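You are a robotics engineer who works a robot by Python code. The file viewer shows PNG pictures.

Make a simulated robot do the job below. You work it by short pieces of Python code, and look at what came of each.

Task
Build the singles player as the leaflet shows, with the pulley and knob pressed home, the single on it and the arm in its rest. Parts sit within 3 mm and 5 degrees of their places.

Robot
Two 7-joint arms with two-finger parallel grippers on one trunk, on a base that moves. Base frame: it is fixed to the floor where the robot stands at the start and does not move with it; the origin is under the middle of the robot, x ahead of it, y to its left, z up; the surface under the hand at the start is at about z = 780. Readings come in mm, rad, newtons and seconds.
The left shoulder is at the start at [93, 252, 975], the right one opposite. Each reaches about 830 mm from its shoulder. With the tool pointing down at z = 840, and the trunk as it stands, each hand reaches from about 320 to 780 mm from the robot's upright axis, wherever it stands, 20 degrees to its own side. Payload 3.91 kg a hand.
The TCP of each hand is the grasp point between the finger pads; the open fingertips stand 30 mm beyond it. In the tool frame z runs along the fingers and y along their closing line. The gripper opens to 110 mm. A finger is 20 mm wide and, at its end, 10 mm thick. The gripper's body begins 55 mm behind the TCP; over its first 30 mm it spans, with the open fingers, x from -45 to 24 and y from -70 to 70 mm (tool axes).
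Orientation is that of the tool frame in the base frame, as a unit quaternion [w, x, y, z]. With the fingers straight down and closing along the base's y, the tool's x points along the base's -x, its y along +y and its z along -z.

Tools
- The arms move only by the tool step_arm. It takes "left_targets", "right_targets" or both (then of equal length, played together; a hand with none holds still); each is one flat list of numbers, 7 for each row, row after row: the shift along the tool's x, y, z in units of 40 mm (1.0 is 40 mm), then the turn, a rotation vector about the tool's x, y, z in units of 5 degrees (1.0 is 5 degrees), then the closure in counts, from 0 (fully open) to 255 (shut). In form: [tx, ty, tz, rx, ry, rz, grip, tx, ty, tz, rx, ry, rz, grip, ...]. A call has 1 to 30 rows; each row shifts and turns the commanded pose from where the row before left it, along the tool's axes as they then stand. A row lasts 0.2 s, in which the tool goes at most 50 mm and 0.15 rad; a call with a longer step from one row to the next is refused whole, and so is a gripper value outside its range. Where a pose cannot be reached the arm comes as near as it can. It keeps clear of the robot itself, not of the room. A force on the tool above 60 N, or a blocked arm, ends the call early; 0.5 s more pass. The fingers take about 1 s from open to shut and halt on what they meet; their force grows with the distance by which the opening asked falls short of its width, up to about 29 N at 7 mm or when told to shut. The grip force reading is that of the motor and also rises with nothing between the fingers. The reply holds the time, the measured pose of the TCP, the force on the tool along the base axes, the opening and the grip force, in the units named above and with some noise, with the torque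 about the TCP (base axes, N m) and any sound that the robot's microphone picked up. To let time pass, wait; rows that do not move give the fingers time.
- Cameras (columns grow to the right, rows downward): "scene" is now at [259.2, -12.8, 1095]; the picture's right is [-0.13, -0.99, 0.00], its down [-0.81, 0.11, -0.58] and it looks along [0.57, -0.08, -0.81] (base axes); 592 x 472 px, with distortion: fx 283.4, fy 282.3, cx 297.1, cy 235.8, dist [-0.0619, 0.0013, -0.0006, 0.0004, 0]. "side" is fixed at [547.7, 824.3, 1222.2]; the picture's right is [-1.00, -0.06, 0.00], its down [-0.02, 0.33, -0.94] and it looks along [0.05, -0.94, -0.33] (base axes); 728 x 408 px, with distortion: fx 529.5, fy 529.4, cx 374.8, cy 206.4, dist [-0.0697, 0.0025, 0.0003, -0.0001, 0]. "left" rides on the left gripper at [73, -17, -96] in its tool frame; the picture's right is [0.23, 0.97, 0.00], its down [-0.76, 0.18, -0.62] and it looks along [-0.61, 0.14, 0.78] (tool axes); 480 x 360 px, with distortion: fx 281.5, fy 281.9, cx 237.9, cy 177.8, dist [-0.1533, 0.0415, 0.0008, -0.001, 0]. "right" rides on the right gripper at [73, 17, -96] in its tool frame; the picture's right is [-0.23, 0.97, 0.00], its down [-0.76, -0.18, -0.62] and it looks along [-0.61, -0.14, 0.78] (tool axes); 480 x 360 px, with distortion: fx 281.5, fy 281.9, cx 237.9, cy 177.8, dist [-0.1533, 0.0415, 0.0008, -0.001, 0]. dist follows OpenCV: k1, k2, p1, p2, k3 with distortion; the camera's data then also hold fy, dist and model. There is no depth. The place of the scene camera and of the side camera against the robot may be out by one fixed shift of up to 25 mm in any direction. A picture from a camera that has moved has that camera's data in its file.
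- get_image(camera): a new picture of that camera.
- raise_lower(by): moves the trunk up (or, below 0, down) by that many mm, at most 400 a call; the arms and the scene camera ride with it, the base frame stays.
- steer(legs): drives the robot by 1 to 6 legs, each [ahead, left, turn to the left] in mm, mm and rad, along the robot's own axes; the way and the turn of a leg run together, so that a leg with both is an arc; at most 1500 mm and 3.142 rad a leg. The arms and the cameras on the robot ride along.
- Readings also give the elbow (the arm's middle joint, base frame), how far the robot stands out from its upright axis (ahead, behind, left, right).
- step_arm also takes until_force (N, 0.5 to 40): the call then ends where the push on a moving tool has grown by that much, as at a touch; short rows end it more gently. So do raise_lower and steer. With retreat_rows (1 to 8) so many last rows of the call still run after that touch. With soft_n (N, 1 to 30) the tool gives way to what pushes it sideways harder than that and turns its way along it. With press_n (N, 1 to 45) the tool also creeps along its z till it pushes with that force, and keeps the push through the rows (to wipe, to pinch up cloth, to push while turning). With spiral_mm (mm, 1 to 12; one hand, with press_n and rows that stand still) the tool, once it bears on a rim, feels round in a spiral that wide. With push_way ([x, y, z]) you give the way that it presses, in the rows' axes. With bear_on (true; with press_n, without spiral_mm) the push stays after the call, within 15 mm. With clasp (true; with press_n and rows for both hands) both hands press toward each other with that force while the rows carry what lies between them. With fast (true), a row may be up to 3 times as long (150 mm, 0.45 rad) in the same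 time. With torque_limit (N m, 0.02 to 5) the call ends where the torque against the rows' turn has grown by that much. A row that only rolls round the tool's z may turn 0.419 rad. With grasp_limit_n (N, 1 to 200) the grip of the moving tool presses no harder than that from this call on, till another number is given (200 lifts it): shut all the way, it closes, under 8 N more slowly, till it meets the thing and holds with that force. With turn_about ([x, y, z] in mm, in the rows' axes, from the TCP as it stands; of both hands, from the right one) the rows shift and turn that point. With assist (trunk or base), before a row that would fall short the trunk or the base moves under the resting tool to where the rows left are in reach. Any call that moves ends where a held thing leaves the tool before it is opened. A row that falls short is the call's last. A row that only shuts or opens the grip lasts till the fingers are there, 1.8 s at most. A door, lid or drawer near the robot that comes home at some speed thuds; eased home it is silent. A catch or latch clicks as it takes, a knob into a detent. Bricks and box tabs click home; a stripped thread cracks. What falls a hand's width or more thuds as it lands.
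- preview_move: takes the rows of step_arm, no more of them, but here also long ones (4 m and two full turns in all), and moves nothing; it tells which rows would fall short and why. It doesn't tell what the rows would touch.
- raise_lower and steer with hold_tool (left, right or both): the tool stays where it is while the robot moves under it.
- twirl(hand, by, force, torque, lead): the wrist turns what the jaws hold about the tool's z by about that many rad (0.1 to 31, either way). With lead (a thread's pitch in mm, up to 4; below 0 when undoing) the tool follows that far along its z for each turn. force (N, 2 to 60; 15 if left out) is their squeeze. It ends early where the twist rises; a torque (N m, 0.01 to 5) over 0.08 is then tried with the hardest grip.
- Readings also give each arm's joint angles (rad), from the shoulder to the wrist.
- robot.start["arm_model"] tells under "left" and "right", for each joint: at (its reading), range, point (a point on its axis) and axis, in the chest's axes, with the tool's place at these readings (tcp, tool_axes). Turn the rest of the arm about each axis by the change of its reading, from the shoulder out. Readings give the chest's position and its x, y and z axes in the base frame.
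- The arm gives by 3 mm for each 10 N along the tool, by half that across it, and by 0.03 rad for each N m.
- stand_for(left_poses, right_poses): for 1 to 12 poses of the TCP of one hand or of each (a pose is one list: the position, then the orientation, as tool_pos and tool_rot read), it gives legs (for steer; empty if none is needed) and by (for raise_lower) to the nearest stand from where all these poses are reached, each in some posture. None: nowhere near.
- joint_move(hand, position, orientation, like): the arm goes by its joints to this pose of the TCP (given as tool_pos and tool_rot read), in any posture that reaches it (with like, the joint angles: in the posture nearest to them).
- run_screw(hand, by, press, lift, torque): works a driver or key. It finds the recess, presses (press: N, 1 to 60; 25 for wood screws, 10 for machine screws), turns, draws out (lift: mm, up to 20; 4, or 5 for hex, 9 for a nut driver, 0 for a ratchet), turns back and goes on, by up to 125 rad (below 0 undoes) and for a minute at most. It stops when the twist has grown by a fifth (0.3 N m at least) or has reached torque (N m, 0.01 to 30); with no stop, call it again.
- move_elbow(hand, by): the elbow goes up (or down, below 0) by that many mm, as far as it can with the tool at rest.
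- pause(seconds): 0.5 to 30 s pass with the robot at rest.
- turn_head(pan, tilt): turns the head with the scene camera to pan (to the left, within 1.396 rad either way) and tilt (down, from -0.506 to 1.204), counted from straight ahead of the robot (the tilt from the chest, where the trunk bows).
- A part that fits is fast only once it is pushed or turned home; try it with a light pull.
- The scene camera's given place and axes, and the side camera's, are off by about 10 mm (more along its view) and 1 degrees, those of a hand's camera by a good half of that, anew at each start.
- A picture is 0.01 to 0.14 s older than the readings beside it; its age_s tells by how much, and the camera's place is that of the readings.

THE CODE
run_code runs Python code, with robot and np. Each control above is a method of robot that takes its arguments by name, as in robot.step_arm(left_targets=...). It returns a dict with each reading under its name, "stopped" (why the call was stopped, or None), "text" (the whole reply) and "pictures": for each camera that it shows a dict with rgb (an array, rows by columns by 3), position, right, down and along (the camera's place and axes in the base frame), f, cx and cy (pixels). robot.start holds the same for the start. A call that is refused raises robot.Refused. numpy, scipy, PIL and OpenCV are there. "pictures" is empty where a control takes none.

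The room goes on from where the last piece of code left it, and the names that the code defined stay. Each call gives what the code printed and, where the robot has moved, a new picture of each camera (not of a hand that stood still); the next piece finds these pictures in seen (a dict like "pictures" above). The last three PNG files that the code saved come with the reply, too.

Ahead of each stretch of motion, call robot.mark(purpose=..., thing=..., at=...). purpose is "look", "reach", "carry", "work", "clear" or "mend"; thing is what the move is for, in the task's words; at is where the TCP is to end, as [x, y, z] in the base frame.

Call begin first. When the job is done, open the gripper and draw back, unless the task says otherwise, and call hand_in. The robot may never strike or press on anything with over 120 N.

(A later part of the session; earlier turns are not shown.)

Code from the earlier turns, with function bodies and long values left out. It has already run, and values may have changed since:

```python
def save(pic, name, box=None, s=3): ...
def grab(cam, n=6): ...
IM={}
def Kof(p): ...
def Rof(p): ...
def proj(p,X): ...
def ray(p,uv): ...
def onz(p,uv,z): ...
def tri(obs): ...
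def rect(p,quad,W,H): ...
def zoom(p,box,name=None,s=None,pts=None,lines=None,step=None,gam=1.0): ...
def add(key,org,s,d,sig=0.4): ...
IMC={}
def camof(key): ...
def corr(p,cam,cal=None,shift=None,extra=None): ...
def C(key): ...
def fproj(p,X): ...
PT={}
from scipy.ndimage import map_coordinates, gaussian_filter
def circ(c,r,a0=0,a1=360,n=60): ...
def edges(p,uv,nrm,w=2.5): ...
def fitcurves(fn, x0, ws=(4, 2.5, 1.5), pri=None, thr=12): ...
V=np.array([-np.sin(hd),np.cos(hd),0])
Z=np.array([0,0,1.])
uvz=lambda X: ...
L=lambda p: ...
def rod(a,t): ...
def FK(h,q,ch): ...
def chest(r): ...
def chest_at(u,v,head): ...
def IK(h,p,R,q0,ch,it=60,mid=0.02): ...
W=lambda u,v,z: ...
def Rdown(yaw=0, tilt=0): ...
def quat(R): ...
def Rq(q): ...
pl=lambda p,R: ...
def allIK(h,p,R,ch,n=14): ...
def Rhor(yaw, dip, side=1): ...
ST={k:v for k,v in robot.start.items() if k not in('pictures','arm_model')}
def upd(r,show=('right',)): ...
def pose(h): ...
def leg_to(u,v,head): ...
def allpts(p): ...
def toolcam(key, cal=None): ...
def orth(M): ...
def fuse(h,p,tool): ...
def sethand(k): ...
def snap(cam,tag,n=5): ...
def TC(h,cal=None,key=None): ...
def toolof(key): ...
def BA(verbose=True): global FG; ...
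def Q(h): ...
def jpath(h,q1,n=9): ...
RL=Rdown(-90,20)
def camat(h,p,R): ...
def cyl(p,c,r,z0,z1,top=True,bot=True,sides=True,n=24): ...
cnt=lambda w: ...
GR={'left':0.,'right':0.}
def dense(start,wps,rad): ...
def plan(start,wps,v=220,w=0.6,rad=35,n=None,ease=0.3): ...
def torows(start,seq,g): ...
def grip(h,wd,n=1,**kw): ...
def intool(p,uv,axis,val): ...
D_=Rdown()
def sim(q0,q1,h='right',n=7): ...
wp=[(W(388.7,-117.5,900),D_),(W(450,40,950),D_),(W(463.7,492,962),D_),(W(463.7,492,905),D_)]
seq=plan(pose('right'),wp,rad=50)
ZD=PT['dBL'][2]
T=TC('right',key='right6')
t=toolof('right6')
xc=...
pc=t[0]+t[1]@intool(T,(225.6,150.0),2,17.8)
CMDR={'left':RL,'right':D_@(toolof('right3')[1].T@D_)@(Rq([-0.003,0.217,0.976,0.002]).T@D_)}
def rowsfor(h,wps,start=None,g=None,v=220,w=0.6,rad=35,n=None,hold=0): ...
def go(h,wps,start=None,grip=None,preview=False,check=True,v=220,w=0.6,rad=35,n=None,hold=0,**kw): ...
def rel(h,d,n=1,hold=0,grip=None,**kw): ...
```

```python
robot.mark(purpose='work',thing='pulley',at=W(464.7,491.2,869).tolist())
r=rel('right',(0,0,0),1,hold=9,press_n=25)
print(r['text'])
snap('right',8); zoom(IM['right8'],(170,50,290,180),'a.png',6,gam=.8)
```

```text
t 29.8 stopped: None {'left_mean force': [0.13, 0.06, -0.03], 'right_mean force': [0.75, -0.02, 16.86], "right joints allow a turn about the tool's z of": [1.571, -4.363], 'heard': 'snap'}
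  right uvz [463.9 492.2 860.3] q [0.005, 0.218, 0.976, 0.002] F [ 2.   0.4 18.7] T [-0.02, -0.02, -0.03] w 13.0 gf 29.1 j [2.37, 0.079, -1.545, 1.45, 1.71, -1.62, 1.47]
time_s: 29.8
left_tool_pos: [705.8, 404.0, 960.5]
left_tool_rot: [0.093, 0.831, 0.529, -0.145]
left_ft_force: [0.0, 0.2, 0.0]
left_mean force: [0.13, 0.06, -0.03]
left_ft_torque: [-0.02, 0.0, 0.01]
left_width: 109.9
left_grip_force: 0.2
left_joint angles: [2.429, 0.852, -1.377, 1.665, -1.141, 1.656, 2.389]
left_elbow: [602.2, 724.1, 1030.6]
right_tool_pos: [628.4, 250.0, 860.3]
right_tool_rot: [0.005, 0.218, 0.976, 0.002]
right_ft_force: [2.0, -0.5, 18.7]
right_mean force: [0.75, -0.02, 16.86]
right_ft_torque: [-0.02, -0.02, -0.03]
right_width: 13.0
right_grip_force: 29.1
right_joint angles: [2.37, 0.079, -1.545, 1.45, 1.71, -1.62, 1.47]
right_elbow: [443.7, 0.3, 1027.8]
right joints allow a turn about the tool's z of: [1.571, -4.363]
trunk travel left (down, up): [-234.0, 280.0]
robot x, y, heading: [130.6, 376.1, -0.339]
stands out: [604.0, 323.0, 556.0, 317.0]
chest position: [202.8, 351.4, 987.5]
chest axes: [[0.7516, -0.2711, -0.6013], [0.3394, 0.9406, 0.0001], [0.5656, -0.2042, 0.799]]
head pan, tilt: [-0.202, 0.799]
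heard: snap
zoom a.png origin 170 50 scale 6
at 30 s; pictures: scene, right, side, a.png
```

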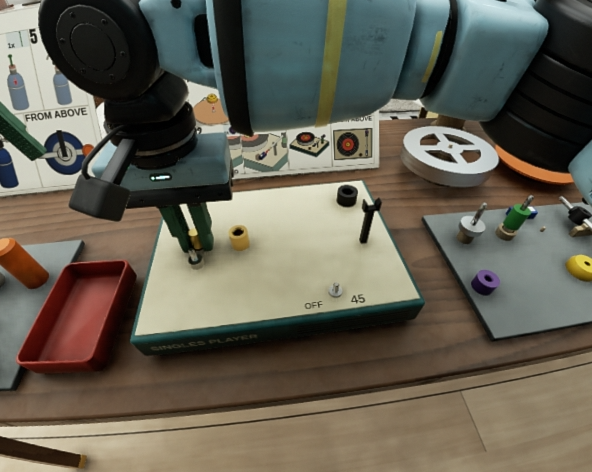

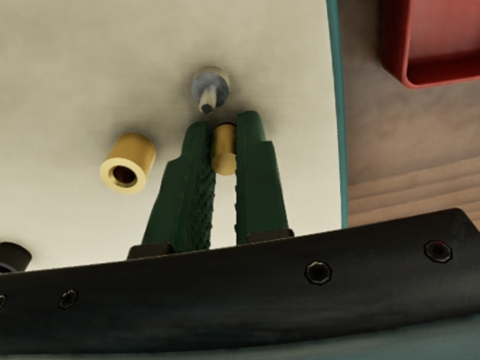

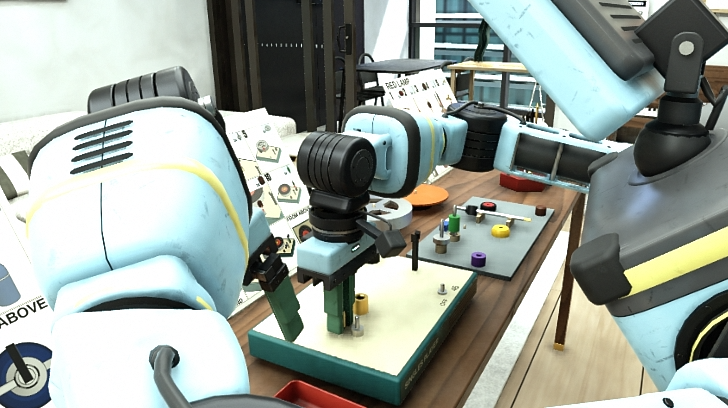

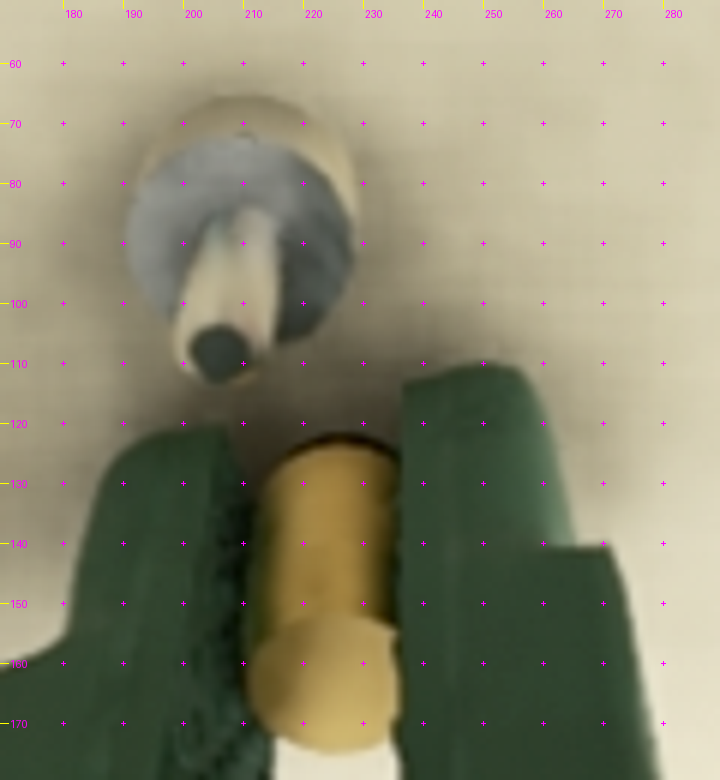

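```python
robot.mark(purpose='work',thing='pulley',at=W(464,492,863).tolist())
r=rel('right',(0,0,-7),7,hold=2,until_force=22)
snap('right',9); zoom(IM['right9'],(170,50,290,180),'a.png',6,gam=.8)
```

```text
t 31.8 stopped: None {'left_mean force': [0.02, -0.18, -0.18], 'right_mean force': [1.3, 0.83, 5.71], "right joints allow a turn about the tool's z of": [1.571, -4.363]}
  right uvz [464.  492.2 860.1] q [0.003, 0.217, 0.976, 0.001] F [1.3 1.5 5.5] T [0.01, -0.08, 0.0] w 12.9 gf 29.4 j [2.368, 0.079, -1.541, 1.45, 1.71, -1.625, 1.47]
zoom a.png origin 170 50 scale 6
at 32 s; pictures: scene, side, a.png
```

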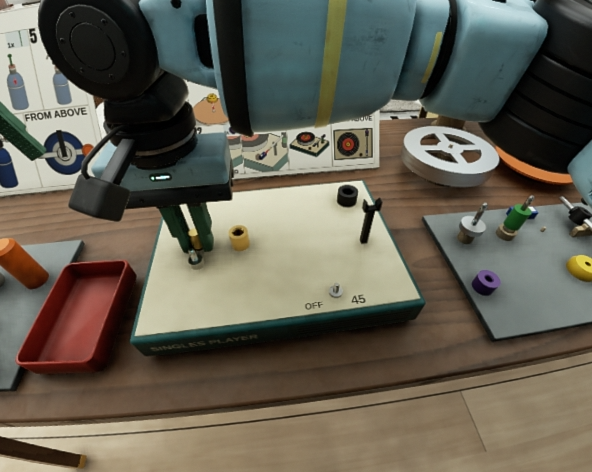

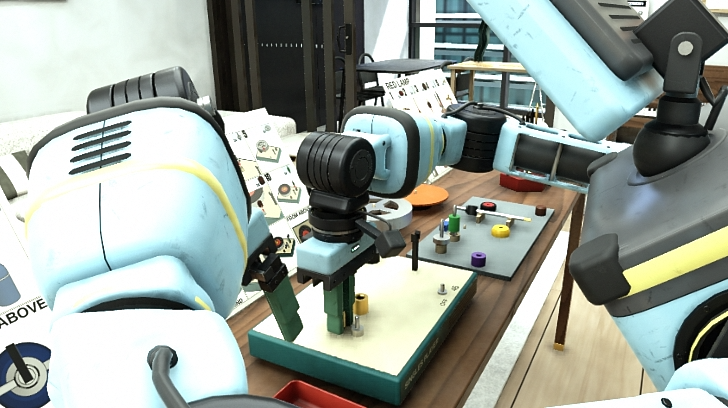

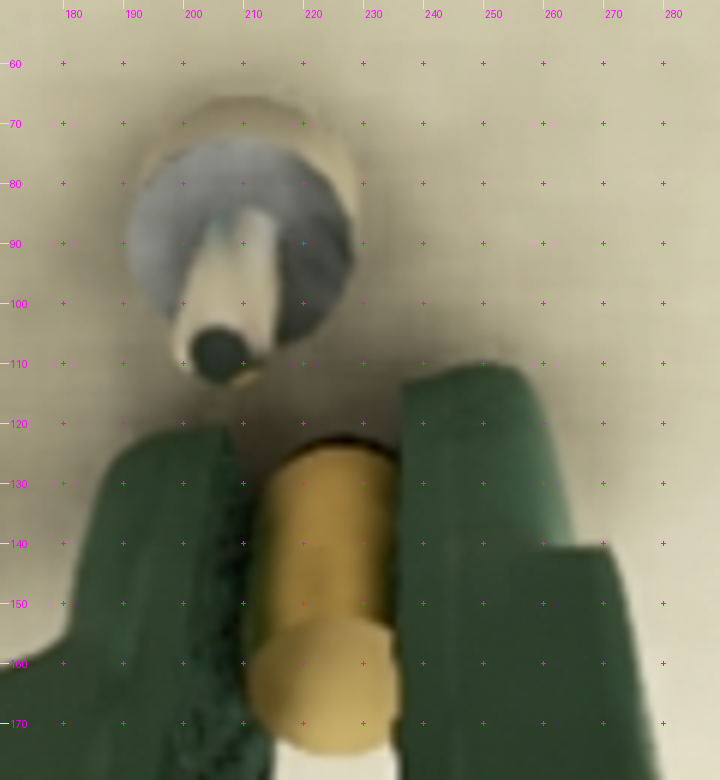

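```python
r=rel('right',(0,0,-5),4,hold=3)
snap('right',10); zoom(IM['right10'],(170,50,290,180),'a.png',6,gam=.8)
```

```text
t 33.3 stopped: None {'left_mean force': [0.04, 0.44, 0.41], 'right_mean force': [1.67, 2.89, -4.27], "right joints allow a turn about the tool's z of": [1.571, -4.363]}
  right uvz [464.  492.2 860.1] q [0.002, 0.217, 0.976, 0.0] F [-0.   3.1 -3.8] T [0.09, -0.09, 0.01] w 12.9 gf 28.7 j [2.368, 0.079, -1.539, 1.45, 1.71, -1.628, 1.47]
zoom a.png origin 170 50 scale 6
at 33 s; pictures: scene, side, a.png
```

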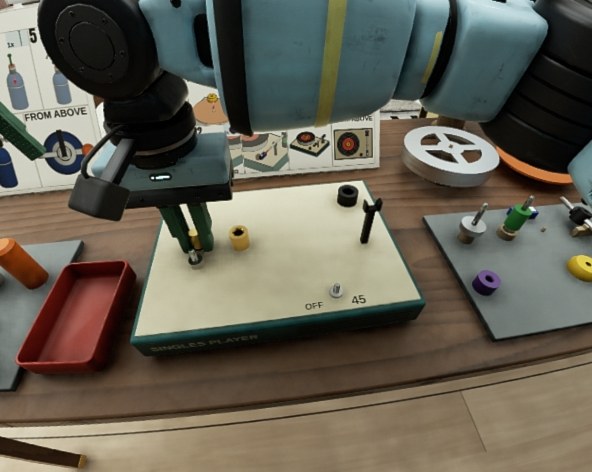

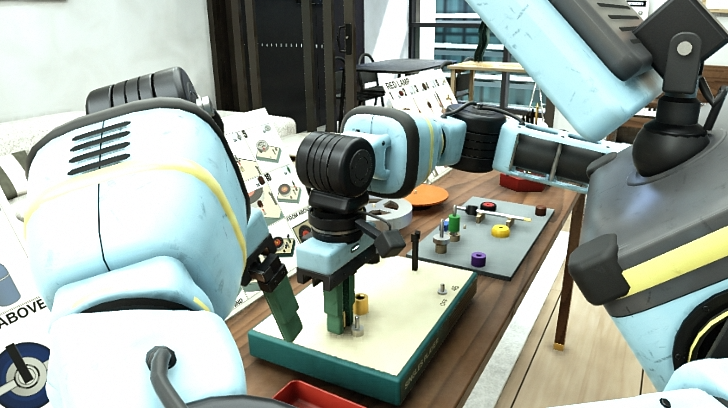

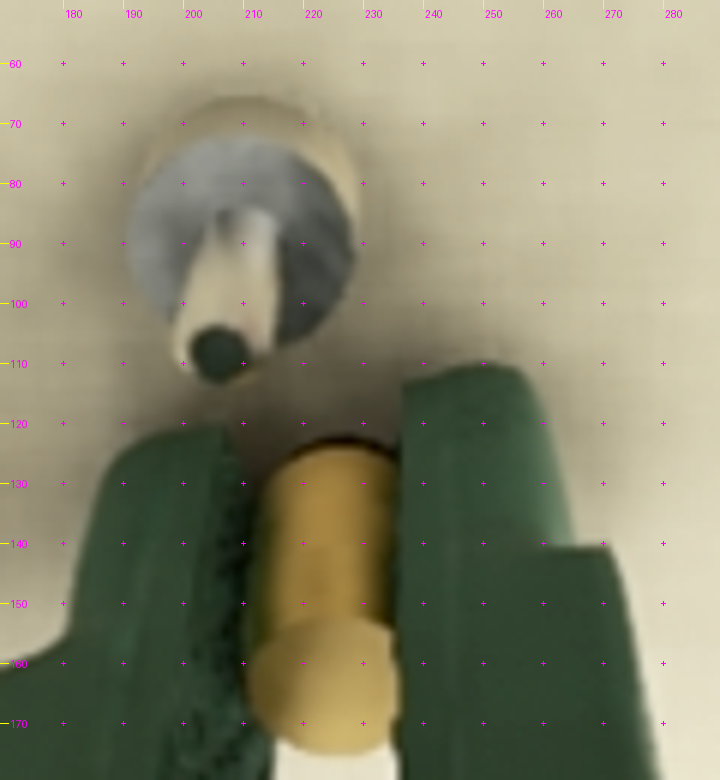

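```python
robot.mark(purpose='clear',thing='pulley',at=W(464,492,960).tolist())
r=grip('right',28)
idl=W(460.1,-133.3,820.5)
robot.mark(purpose='reach',thing='idler wheel',at=idl.tolist())
p0=W(463.8,491.7,862.3)
r=go('right',[(W(463.8,491.7,955),D_),(W(455,60,945),D_),(idl+75*Z,D_),(idl+35*Z,D_)],start=p0,rad=50,grip=lambda i,n,s:28 if i<5 else 50)
p=snap('right',11); t=toolof('right11'); print(uvz(t[0]))
for c in('scene','side','left'): snap(c,11)
zoom(p,(0,0,480,270),'a.png',3,pts=allpts(p))
p=C('scene11'); zoom(p,(120,170,440,370),'b.png',4,pts=allpts(p),lines=[fproj(p,o) for _,o in cyl(p,xc,6.4,829.5,851.5)])
p=C('side11'); zoom(p,(310,280,390,350),'c.png',10,pts=allpts(p),lines=[fproj(p,o) for _,o in cyl(p,xc,6.4,829.5,851.5)])
```

```text
t 34.3 stopped: None {'left_mean force': [0.0, 0.4, 0.14], 'right_mean force': [0.36, 0.06, 0.11], "right joints allow a turn about the tool's z of": [1.571, -4.363]}
  right uvz [464.1 492.2 860.2] q [0.002, 0.217, 0.976, 0.0] F [-1.2 -0.5 -0.4] T [0.02, 0.01, 0.02] w 27.6 gf 0.2 j [2.367, 0.077, -1.539, 1.447, 1.71, -1.628, 1.468]
t 38.6 stopped: None {"right joints allow a turn about the tool's z of": [2.793, -3.142]}
  right uvz [ 459.3 -134.3  853.8] q [-0.001, 0.215, 0.977, 0.0] F [-0.2  0.   0.1] T [0.02, 0.02, 0.01] w 49.9 gf 0.0 j [2.318, 1.492, -1.475, 1.611, 1.587, -1.768, 0.209]
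[[ 459.7 -134.1  853.9]]
zoom a.png origin 0 0 scale 3
zoom b.png origin 120 170 scale 4
zoom c.png origin 310 280 scale 10
at 39 s; pictures: scene, right, side, a.png, b.png, c.png
```

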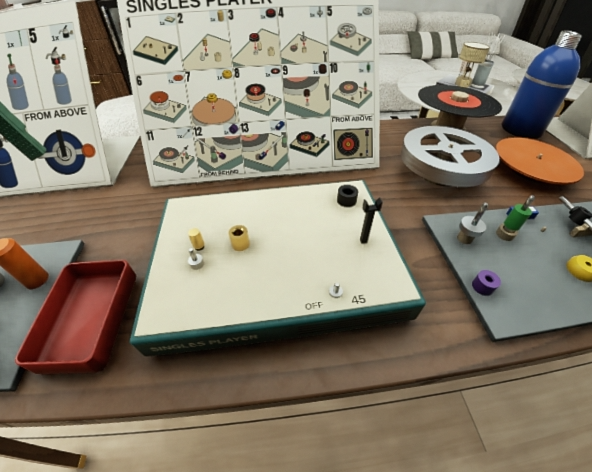

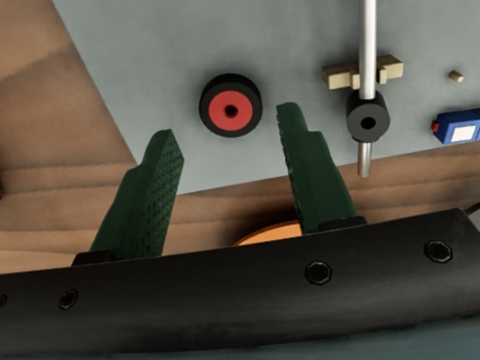

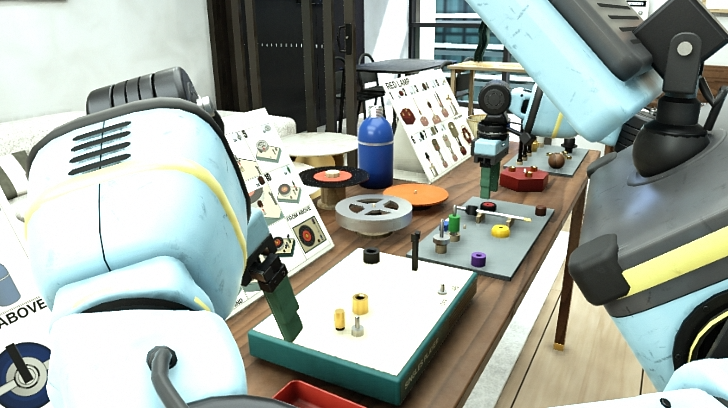

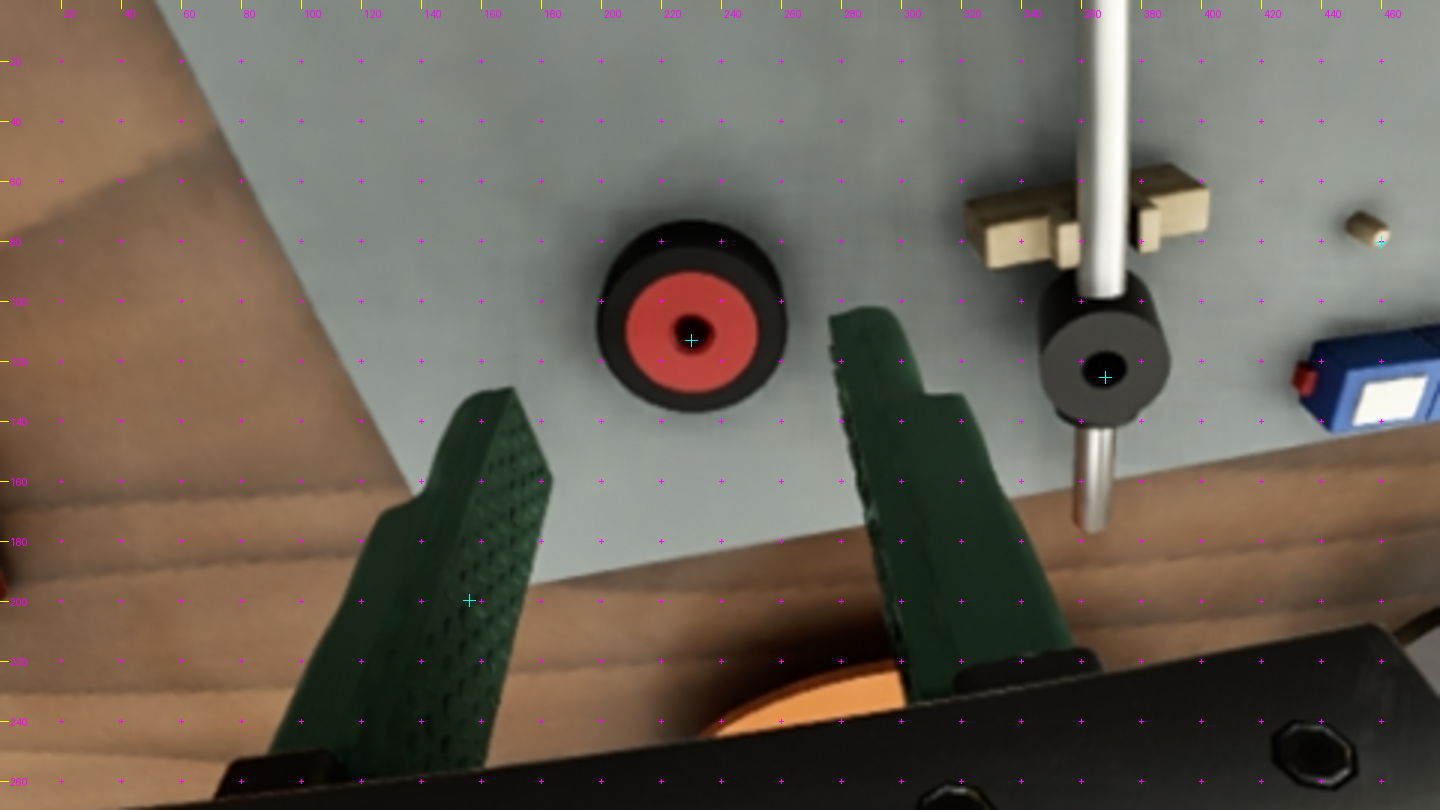

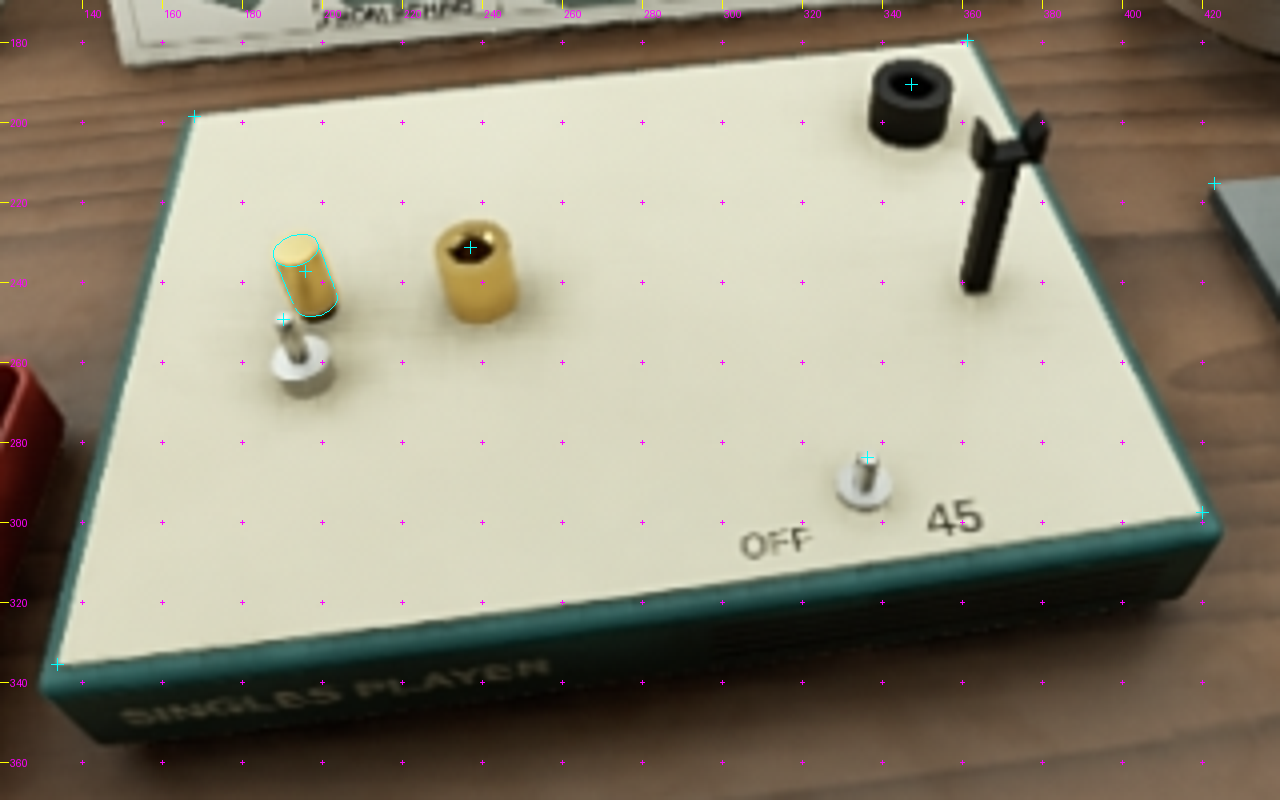

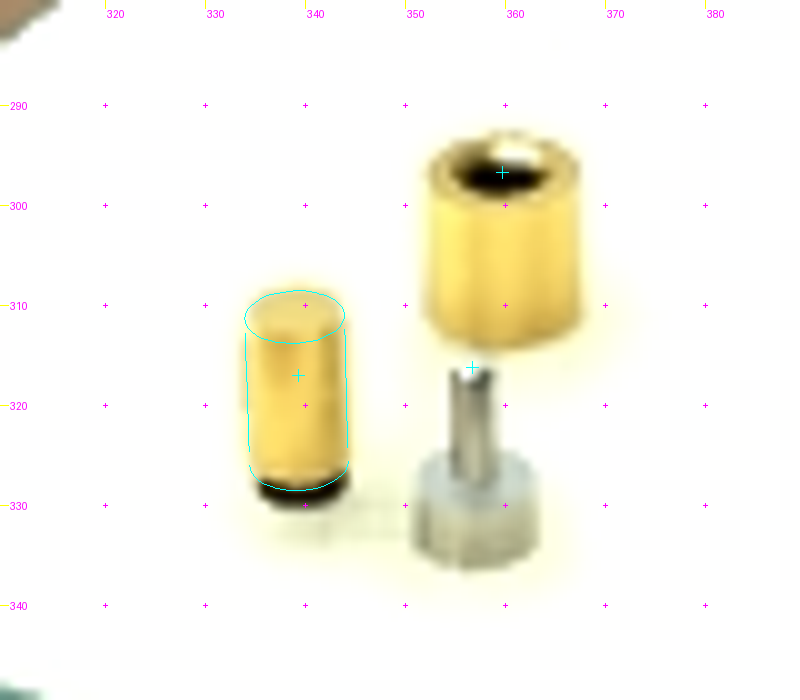

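```python
add('right11',(0,0),3,dict(idl=(692,332),hub=(1104.5,368),peg=(1381,237)))
BA(['idl','hub','tBL']); print(IMC['right11'].round(2))
t=toolof('right11'); print(uvz(t[0])); ZT=PT['tBL'][2]
c=onz(C('right11'),(692/3-.5,332/3-.5),PT['idl'][2])[0]; print(uvz(c))
tgt=np.r_[c[:2],ZT+33]+0.3*V
robot.mark(purpose='reach',thing='idler wheel',at=tgt.tolist())
r=go('right',[(tgt,D_)],start=t[0],v=100)
r=grip('right',0)
p=snap('right',12); T=TC('right',key='right12'); print(uvz(toolof('right12')[0]))
xh=fitcurves(lambda x:[(T,circ(x[:3],12.26))],[0,0,20],ws=(6,3,1.5))
zoom(T,(150,80,300,200),'a.png',7,lines=[fproj(T,circ(xh,12.26))],gam=.7)
```

```text
scene [ 1.5   4.78  9.21 -1.31 -0.27  0.51] [1.82 2.41 2.3  0.09 0.08 0.07]
side [ 1.46 14.22 -7.44 -0.66 -0.46 -0.13] [1.29 1.66 1.82 0.1  0.09 0.11]
left [ 2.93 -6.71  3.84 -0.26 -0.47 -0.11] [0.44 0.6  1.14 0.12 0.1  0.09]
right [ 5.77 -0.53  7.62 -0.66 -0.23  0.26] [0.28 0.52 1.06 0.1  0.07 0.06]
shift [ -4.4  -0.7 -16.9] FG [ 9.63 55.69 29.85]
hub uvz [473.7 -62.6 816.9] [0.6 0.5 1.2] {}
idl uvz [ 459.1 -133.   801. ] [0.6 0.6 1.2] {}
tBL uvz [522.3 170.2 787.6] [0.6 0.5 1.1] {'left0': (0.0, -0.8)}
cost 55.1 452
[-0.01  0.91 -0.02 -0.02  0.   -0.  ]
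[[ 460.4 -134.2  854.5]]
[[ 459.  -132.9  801. ]]
t 39.7 stopped: None {"right joints allow a turn about the tool's z of": [2.793, -3.142]}
  right uvz [ 459.6 -132.4  821.9] q [-0.001, 0.217, 0.976, 0.0] F [-0.7 -0.2  0. ] T [0.02, 0.0, 0.01] w 49.9 gf 0.0 j [2.251, 1.508, -1.503, 1.637, 1.578, -1.674, 0.218]
t 40.7 stopped: None {'left_mean force': [-0.04, 0.09, 0.17], 'right_mean force': [-0.23, 0.1, 0.42], "right joints allow a turn about the tool's z of": [2.793, -3.142]}
  right uvz [ 459.5 -132.4  822. ] q [0.0, 0.217, 0.976, 0.0] F [-0.   1.2  0. ] T [0.0, 0.0, 0.02] w 34.2 gf 28.6 j [2.251, 1.508, -1.501, 1.637, 1.578, -1.674, 0.218]
[[ 459.7 -132.1  821.6]]
fit [-1.1  -0.63 20.99] n 60 mad 0.02
zoom a.png origin 150 80 scale 7
at 41 s; pictures: scene, right, side, a.png
```

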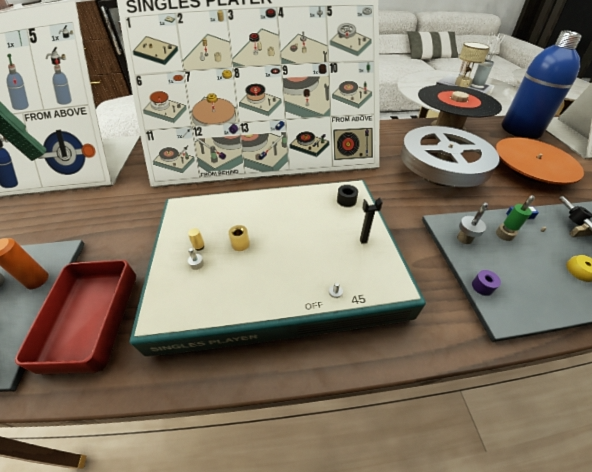

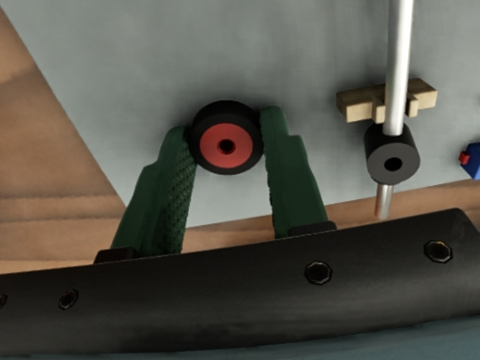

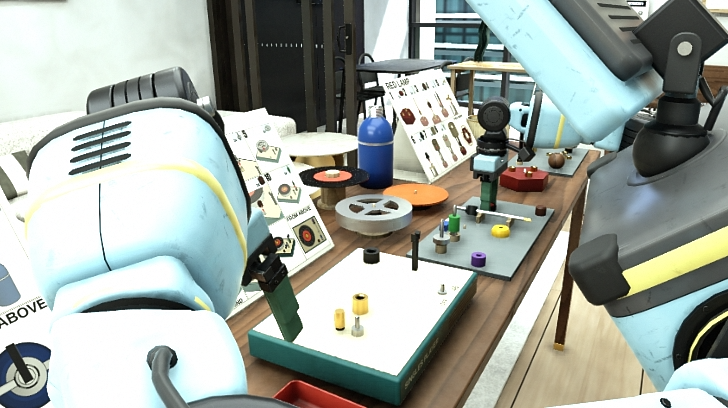

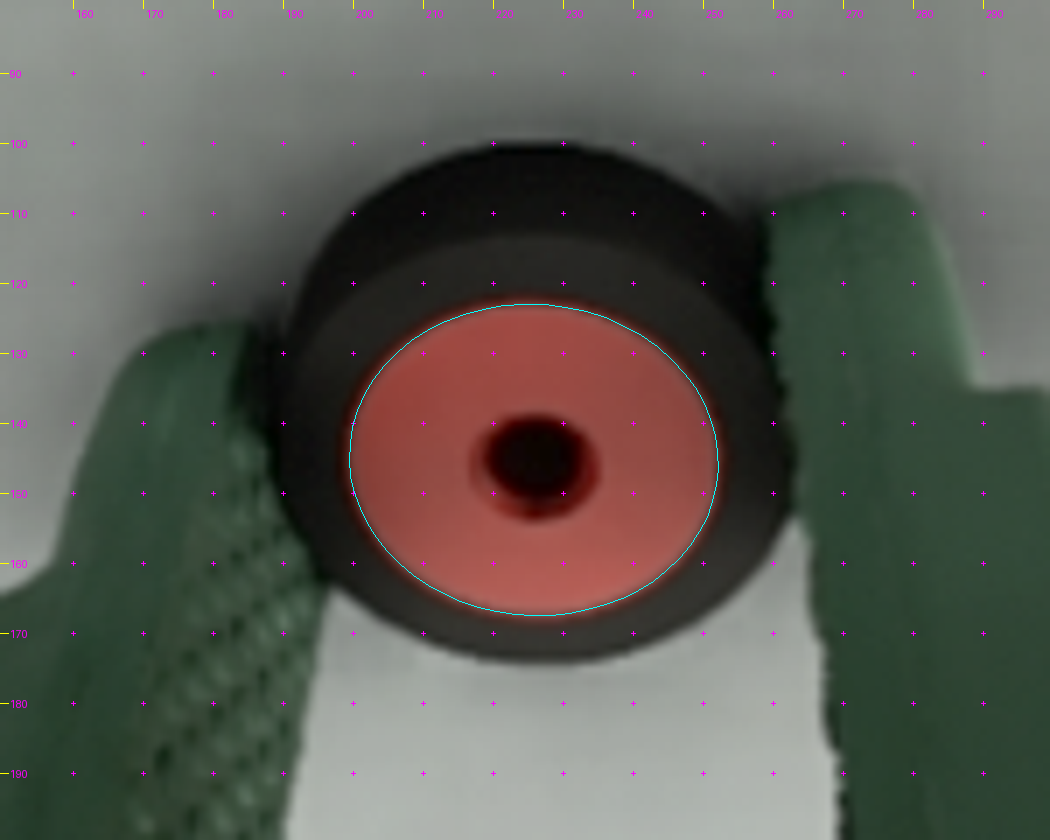

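```python
def tcpfor(X,xt,R): return np.array(X,float)-R@np.array(xt,float)
hov=tcpfor(PT['ipin']+12*Z,(-1.1,-0.63,34),D_); print(uvz(hov))
robot.mark(purpose='carry',thing='idler wheel',at=(hov-29*Z).tolist())
p0=toolof('right12')[0]
r=go('right',[(p0+80*Z,D_),(W(445,40,945),D_),(hov+55*Z,D_),(hov,D_)],start=p0,rad=50)
for c in('scene','right','left','side'): snap(c,13)
xb=fitcurves(lambda x:sum([cyl(C(k),x[:2],x[2],ZD,x[3],top=(True if k=='right6' else 'far')) for k in ['right6','scene2','side0','scene0']],[]),[*PT['bear'][:2],11,PT['bear'][2]],ws=(2,1.5)); print(uvz([*xb[:2],xb[3]]),uvz(PT['bear']))
xq=fitcurves(lambda x:sum([cyl(C(k),x[:2],x[2],ZD,x[3],top='far') for k in ['right6','scene2','side0','scene0']],[]),[*PT['ipin'][:2],8,835],ws=(2,1.5)); print(uvz([*xq[:2],xq[3]]),uvz(PT['ipin']))
p=C('right13'); zoom(p,(0,0,480,270),'a.png',3,pts=allpts(p),lines=[fproj(p,o) for _,o in cyl(p,xb,xb[2],ZD,xb[3])+cyl(p,xq,xq[2],ZD,xq[3])])
```

```text
[[437.7 492.  897.7]]
t 45.2 stopped: None {"right joints allow a turn about the tool's z of": [1.745, -4.538]}
  right uvz [438.7 492.6 896.6] q [0.0, 0.217, 0.976, 0.0] F [ 0.1 -0.9  0.8] T [-0.02, 0.0, 0.03] w 34.2 gf 28.4 j [2.456, 0.08, -1.531, 1.51, 1.806, -1.646, 1.532]
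fit [606.63 204.37  10.9  848.27] n 290 mad 0.19
[[463.4 441.6 848.3]] [[463.2 441.8 848.2]]
fit [605.18 260.01   7.73 835.46] n 251 mad 0.17
[[438.6 491.4 835.5]] [[438.8 491.3 851.7]]
zoom a.png origin 0 0 scale 3
at 45 s; pictures: scene, right, side, a.png
```

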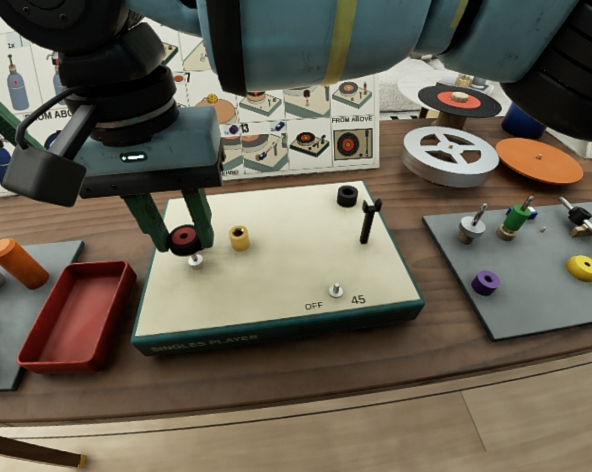

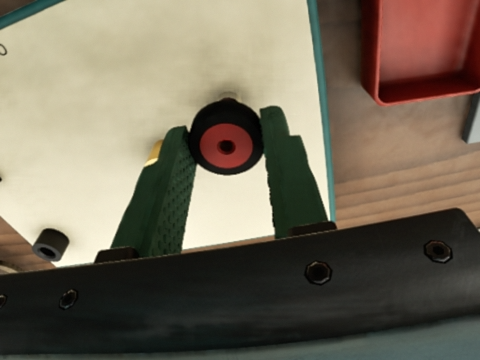

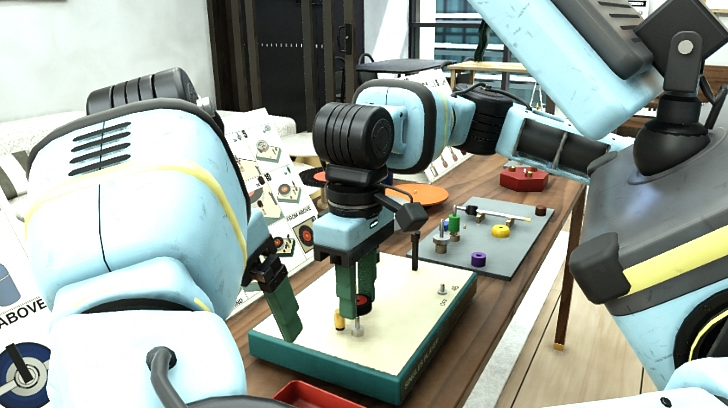

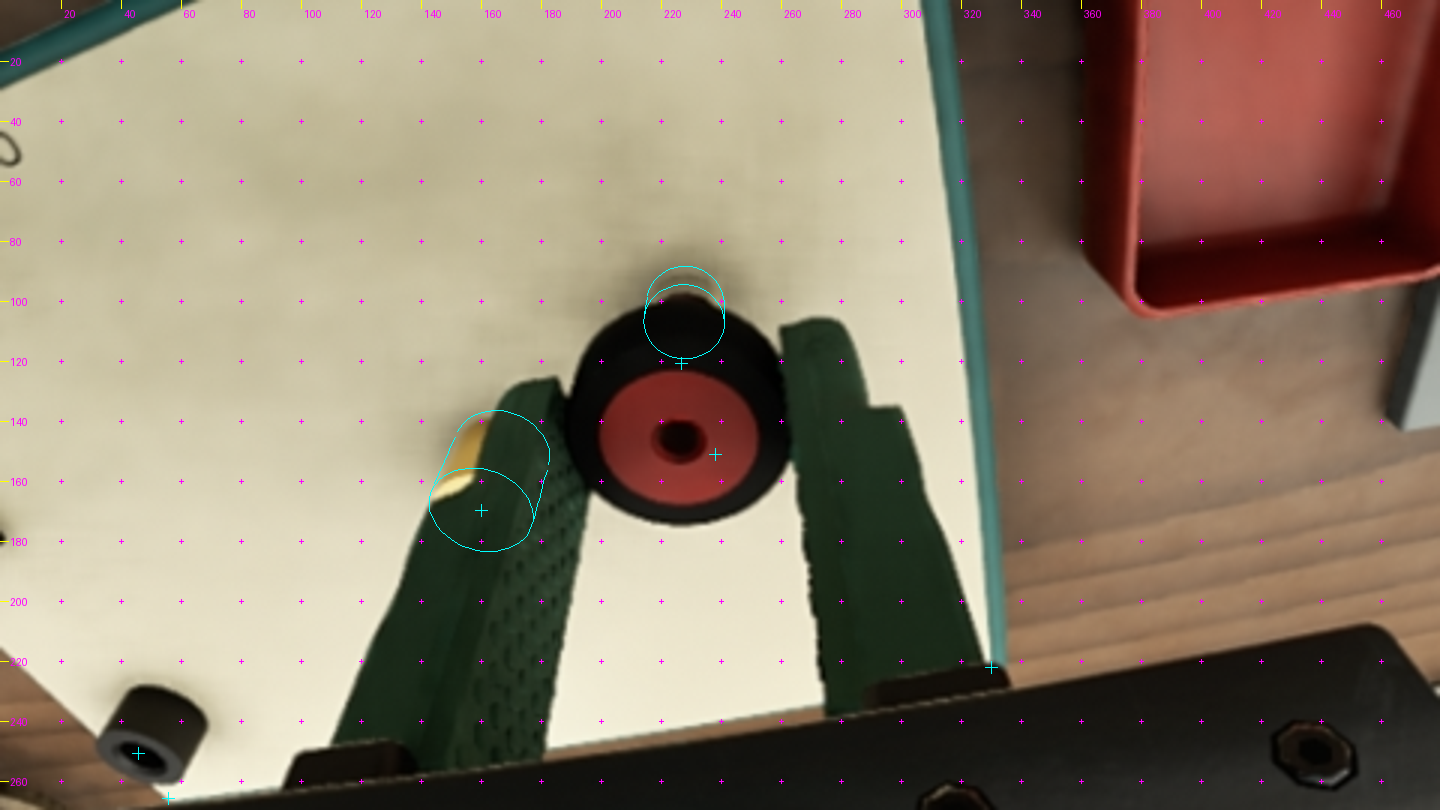

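```python
def deckc(x):
    R=rod(Z,x[2])[:2,:2]; return np.c_[np.array([[1,1],[1,-1],[-1,-1],[-1,1]])*x[3:5]@R.T+x[:2],[ZD]*4]
def runs(X,m,minn=4):
    out=[];cur=[]
    for a,b in zip(X,m):
        if b: cur.append(a)
        else:
            if len(cur)>=minn: out.append(np.array(cur))
            cur=[]
    if len(cur)>=minn: out.append(np.array(cur))
    return out
def deckvis(p,x):
    c=deckc(x); sel=[]; im=p['rgb'].astype(float); H,Wd=im.shape[:2]
    for i in range(4):
        s=np.linspace(.02,.98,70); X=c[i]+s[:,None]*(c[(i+1)%4]-c[i]); e=c[(i+1)%4]-c[i]; n=np.cross(e,Z); n/=np.linalg.norm(n)
        if n@(c.mean(0)-c[i])<0: n=-n
        d=(X-p['position'])@p['along']; ang=np.linalg.norm(np.cross(X-p['position'],p['along']),axis=1)/np.maximum(d,1)
        a=fproj(p,X+4*n); b=fproj(p,X-2*n)
        ok=(d>30)&(ang<1.5)&(a[:,0]>4)&(a[:,0]<Wd-5)&(a[:,1]>4)&(a[:,1]<H-5)
        g=lambda uv:np.stack([map_coordinates(im[...,k],[uv[:,1],uv[:,0]],order=1,mode='nearest') for k in range(3)],-1)
        A,B=g(a),g(b); ok&=(A.min(1)>120)&(B[:,1]>B[:,0]+3)&(B[:,2]>B[:,0]-6)&(B[:,1]>55)
        sel+=[(i,r) for r in runs(s,ok)]
    return sel
def deckcurves(p,x,sel):
    c=deckc(x); return [(p,c[i]+s[:,None]*(c[(i+1)%4]-c[i])) for i,s in sel]
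cs=np.array([PT[n] for n in('dBL','dBR','dFR','dFL')]); e=cs[0]-cs[1]
DK=np.array([*cs.mean(0)[:2],np.arctan2(e[1],e[0])-np.pi/2,104.3,144.3])
ks=['right6','right2','scene2','scene0','scene1','left3','left2','left0']; ps=[C(k) for k in ks]; sels=[deckvis(p,DK) for p in ps]
DK=fitcurves(lambda x:sum([deckcurves(p,x,s) for p,s in zip(ps,sels)],[]),DK,ws=(2,1.5)); print(np.degrees(DK[2]))
xs=fitcurves(lambda x:sum([cyl(C(k),x[:2],x[2],ZD,x[3],top='far') for k in ['right6','scene2','scene1','scene0','left2','side0']],[]),[*PT['sock'][:2],13,PT['sock'][2]],ws=(2,1.5)); print(uvz([*xs[:2],xs[3]]),uvz(PT['sock']))
def shifted(p,d):
    q=dict(p); q['position']=p['position']+np.array(d[:3]); return q
def resect(key,extra=lambda p:[],deck=True,ws=(3,1.5),sz=0.8):
    IMC.pop(key,None); p=C(key); sel=deckvis(p,DK) if deck else []; print([(i,len(s)) for i,s in sel])
    cur=[X for _,X in deckcurves(p,DK,sel)+extra(p)]
    d=fitcurves(lambda d:[(shifted(p,d),X) for X in cur],[0,0,0],ws=ws,pri=[(0,0,4),(1,0,4),(2,0,4*sz)])
    IMC[key]=np.r_[Rof(IM[key])@d,0,0,0]; print('shift uvz',uvz(d)); return cur
resect('right6',lambda p:cyl(p,xs,xs[2],ZD,xs[3],top='far')+cyl(p,xb,xb[2],ZD,xb[3])); print(uvz(toolof('right6')[0]))
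resect('right13',lambda p:cyl(p,xs,xs[2],ZD,xs[3],top='far')); t=toolof('right13'); print(uvz(t[0]))
T=TC('right',key='right13'); xh=fitcurves(lambda x:[(T,circ(x[:3],12.26))],xh,ws=(3,1.5))
print('pin in tool',t[1].T@(PT['ipin']-t[0]))
resect('scene13'); p=C('scene13'); cw=t[0]+t[1]@xh; print(uvz(cw))
x2=fitcurves(lambda x:[(p,circ([x[0],x[1],cw[2]],12.26))],cw[:2],ws=(3,1.5)); print(uvz([*x2,cw[2]]))
p=C('right13'); zoom(p,(130,70,300,200),'a.png',6,pts=allpts(p),lines=[fproj(p,o) for _,o in cyl(p,xb,xb[2],ZD,xb[3])+cyl(p,xq,xq[2],ZD,xq[3])])
```

```text
fit [590.91 167.59  -0.41 104.31 144.22] n 1064 mad 0.1
-23.464697932196895
fit [602.75  44.7   13.54 843.97] n 420 mad 0.12
[[527.4 295.2 844. ]] [[526.9 295.5 843.7]]
[(3, 49)]
fit [-0.14  0.73  0.22] n 242 mad 0.18
shift uvz [[-0.4  0.6  0.2]]
[[462.2 492.7 901.1]]
[(2, 11), (3, 52)]
fit [-1.15  0.67 -0.51] n 162 mad 0.15
shift uvz [[-1.3  0.1 -0.5]]
[[437.6 492.2 895.6]]
fit [-1.18 -0.63 20.95] n 60 mad 0.09
pin in tool [-1.27023211 -0.85065828 43.98180888]
[(1, 16), (1, 46), (2, 70), (3, 36), (3, 14)]
fit [-0.22  0.04  0.27] n 212 mad 0.08
shift uvz [[-0.2 -0.1  0.3]]
[[438.7 491.6 874.7]]
fit [606.51 260.81] n 55 mad 0.09
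[[439.5 492.7 874.7]]
zoom a.png origin 130 70 scale 6
at 45 s; pictures: a.png
```

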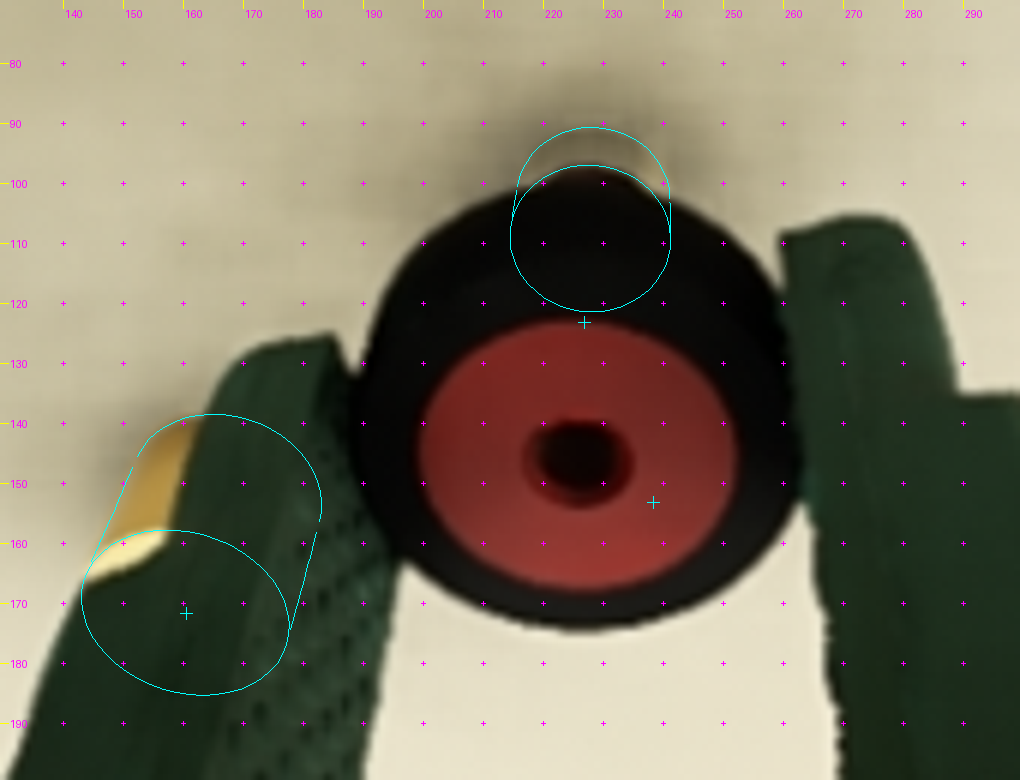

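```python
def rels(h,ds,**kw):
    rows=[]
    for d in ds: rows+=[float(a)/40 for a in d]+[0,0,0,GR[h]]
    return upd(robot.step_arm(**{h+'_targets':rows},**kw),(h,))
r=rels('right',[(0,-0.5,4),(0,0,4)]+[(0,0,2.5)]*6+[(0,0,1.2)]*6,until_force=3)
for c in('scene','right','side'): snap(c,14)
zoom(IM['right14'],(150,80,300,200),'a.png',6,gam=.7)
zoom(IM['side14'],(310,280,390,350),'c.png',10)
```

```text
t 46.9 stopped: stopped in row 6 (right hand): the force on the tool changed by as much as was asked; the commanded pose now lies on the row's line, as far along as the tool got {"right joints allow a turn about the tool's z of": [1.745, -4.538], 'stopped in row 6 (right hand)': "the force on the tool changed by as much as was asked; the commanded pose now lies on the row's line, as far along as the tool got"}
  right uvz [438.  492.2 883.1] q [0.0, 0.217, 0.976, 0.0] F [ 1.2  0.  -0.8] T [-0.03, -0.03, 0.02] w 34.2 gf 29.1 j [2.433, 0.084, -1.543, 1.525, 1.784, -1.628, 1.539]
zoom a.png origin 150 80 scale 6
zoom c.png origin 310 280 scale 10
at 47 s; pictures: scene, right, side, a.png, c.png
```

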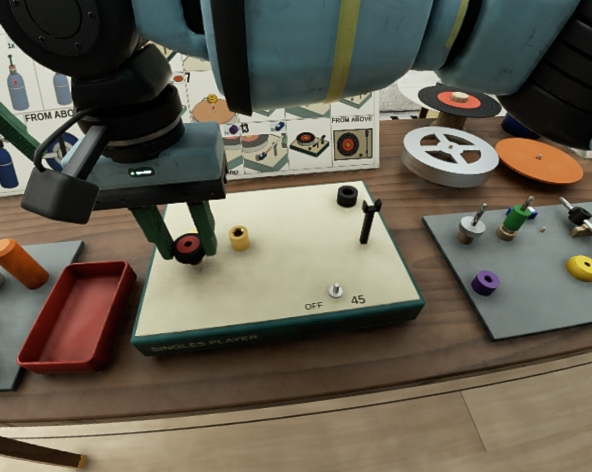

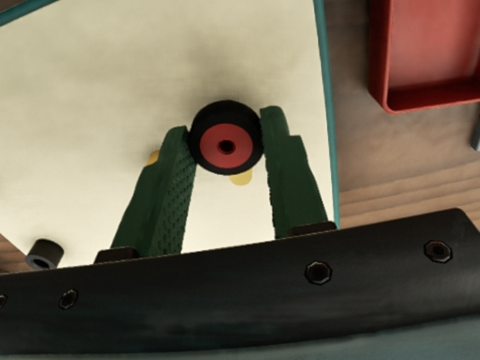

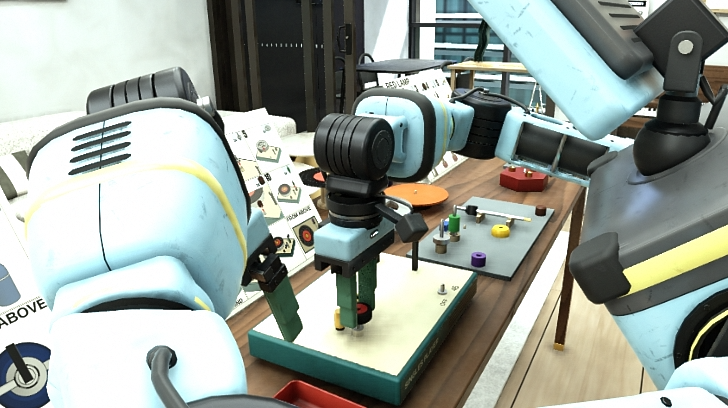

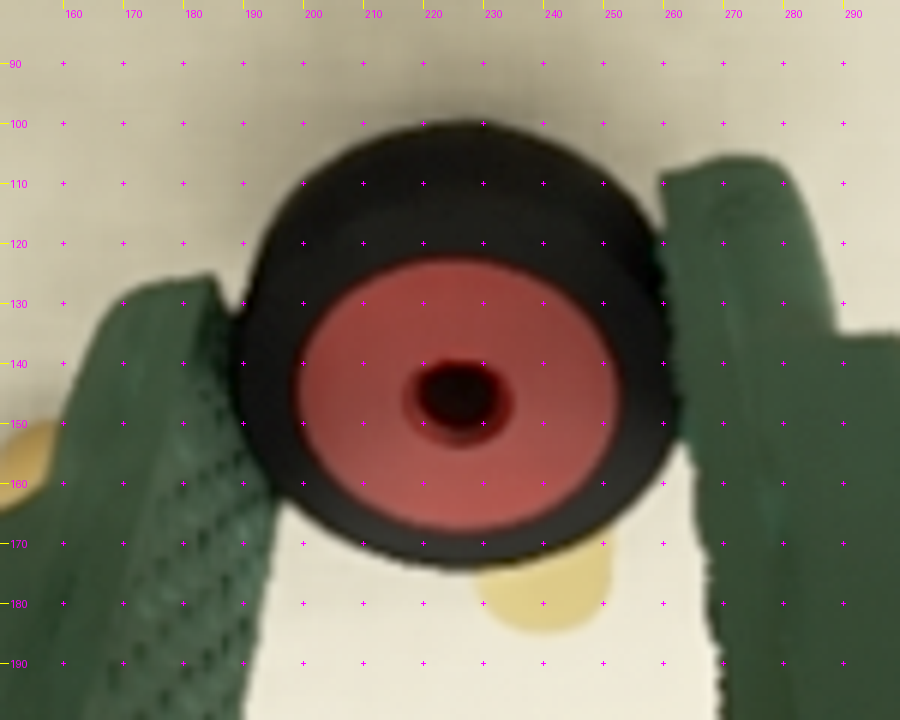

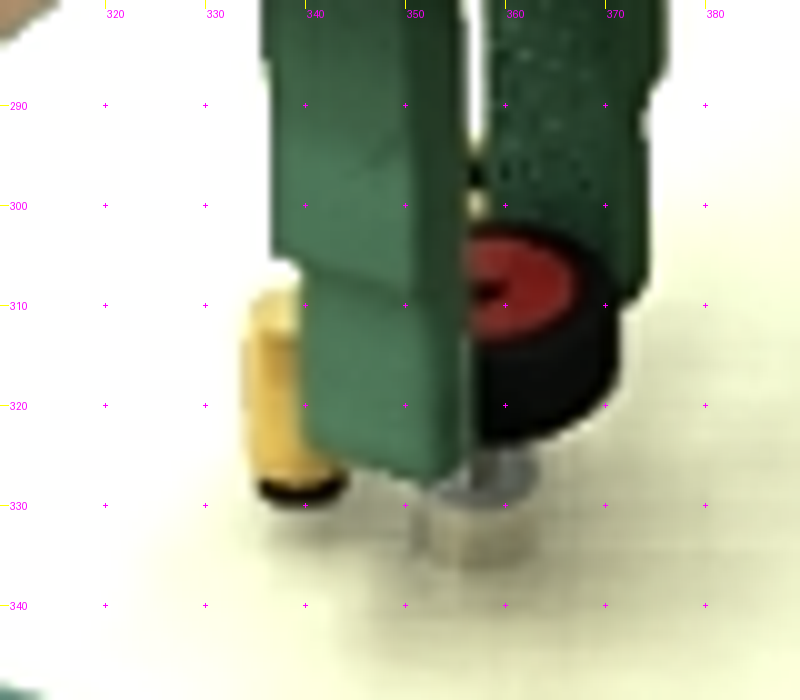

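```python
resect('right14',lambda p:cyl(p,xs,xs[2],ZD,xs[3],top=False)); t=toolof('right14'); print(uvz(t[0]),'pin in tool',t[1].T@(PT['ipin']-t[0]))
r=rels('right',[(0,0,2.2)]*5+[(0,0,1.2)]*6,until_force=5)
for c in('scene','right','side'): snap(c,15)
zoom(IM['right15'],(150,80,300,200),'a.png',6,gam=.7)
zoom(IM['side15'],(310,280,390,350),'c.png',10)
```

```text
[(2, 9), (3, 53)]
fit [-0.17 -0.21  0.05] n 138 mad 0.09
shift uvz [[-0.1 -0.3  0.1]]
[[437.5 491.7 883. ]] pin in tool [-1.26012822 -0.29856015 31.37728088]
t 48.0 stopped: stopped in row 3 (right hand): the force on the tool changed by as much as was asked; the commanded pose now lies on the row's line, as far along as the tool got {"right joints allow a turn about the tool's z of": [1.745, -4.538], 'stopped in row 3 (right hand)': "the force on the tool changed by as much as was asked; the commanded pose now lies on the row's line, as far along as the tool got"}
  right uvz [438.1 492.4 883.1] q [0.0, 0.217, 0.976, 0.0] F [0.  0.  0.7] T [0.0, -0.03, -0.01] w 34.2 gf 29.1 j [2.431, 0.084, -1.541, 1.525, 1.782, -1.63, 1.539]
zoom a.png origin 150 80 scale 6
zoom c.png origin 310 280 scale 10
at 48 s; pictures: scene, side, a.png, c.png
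```

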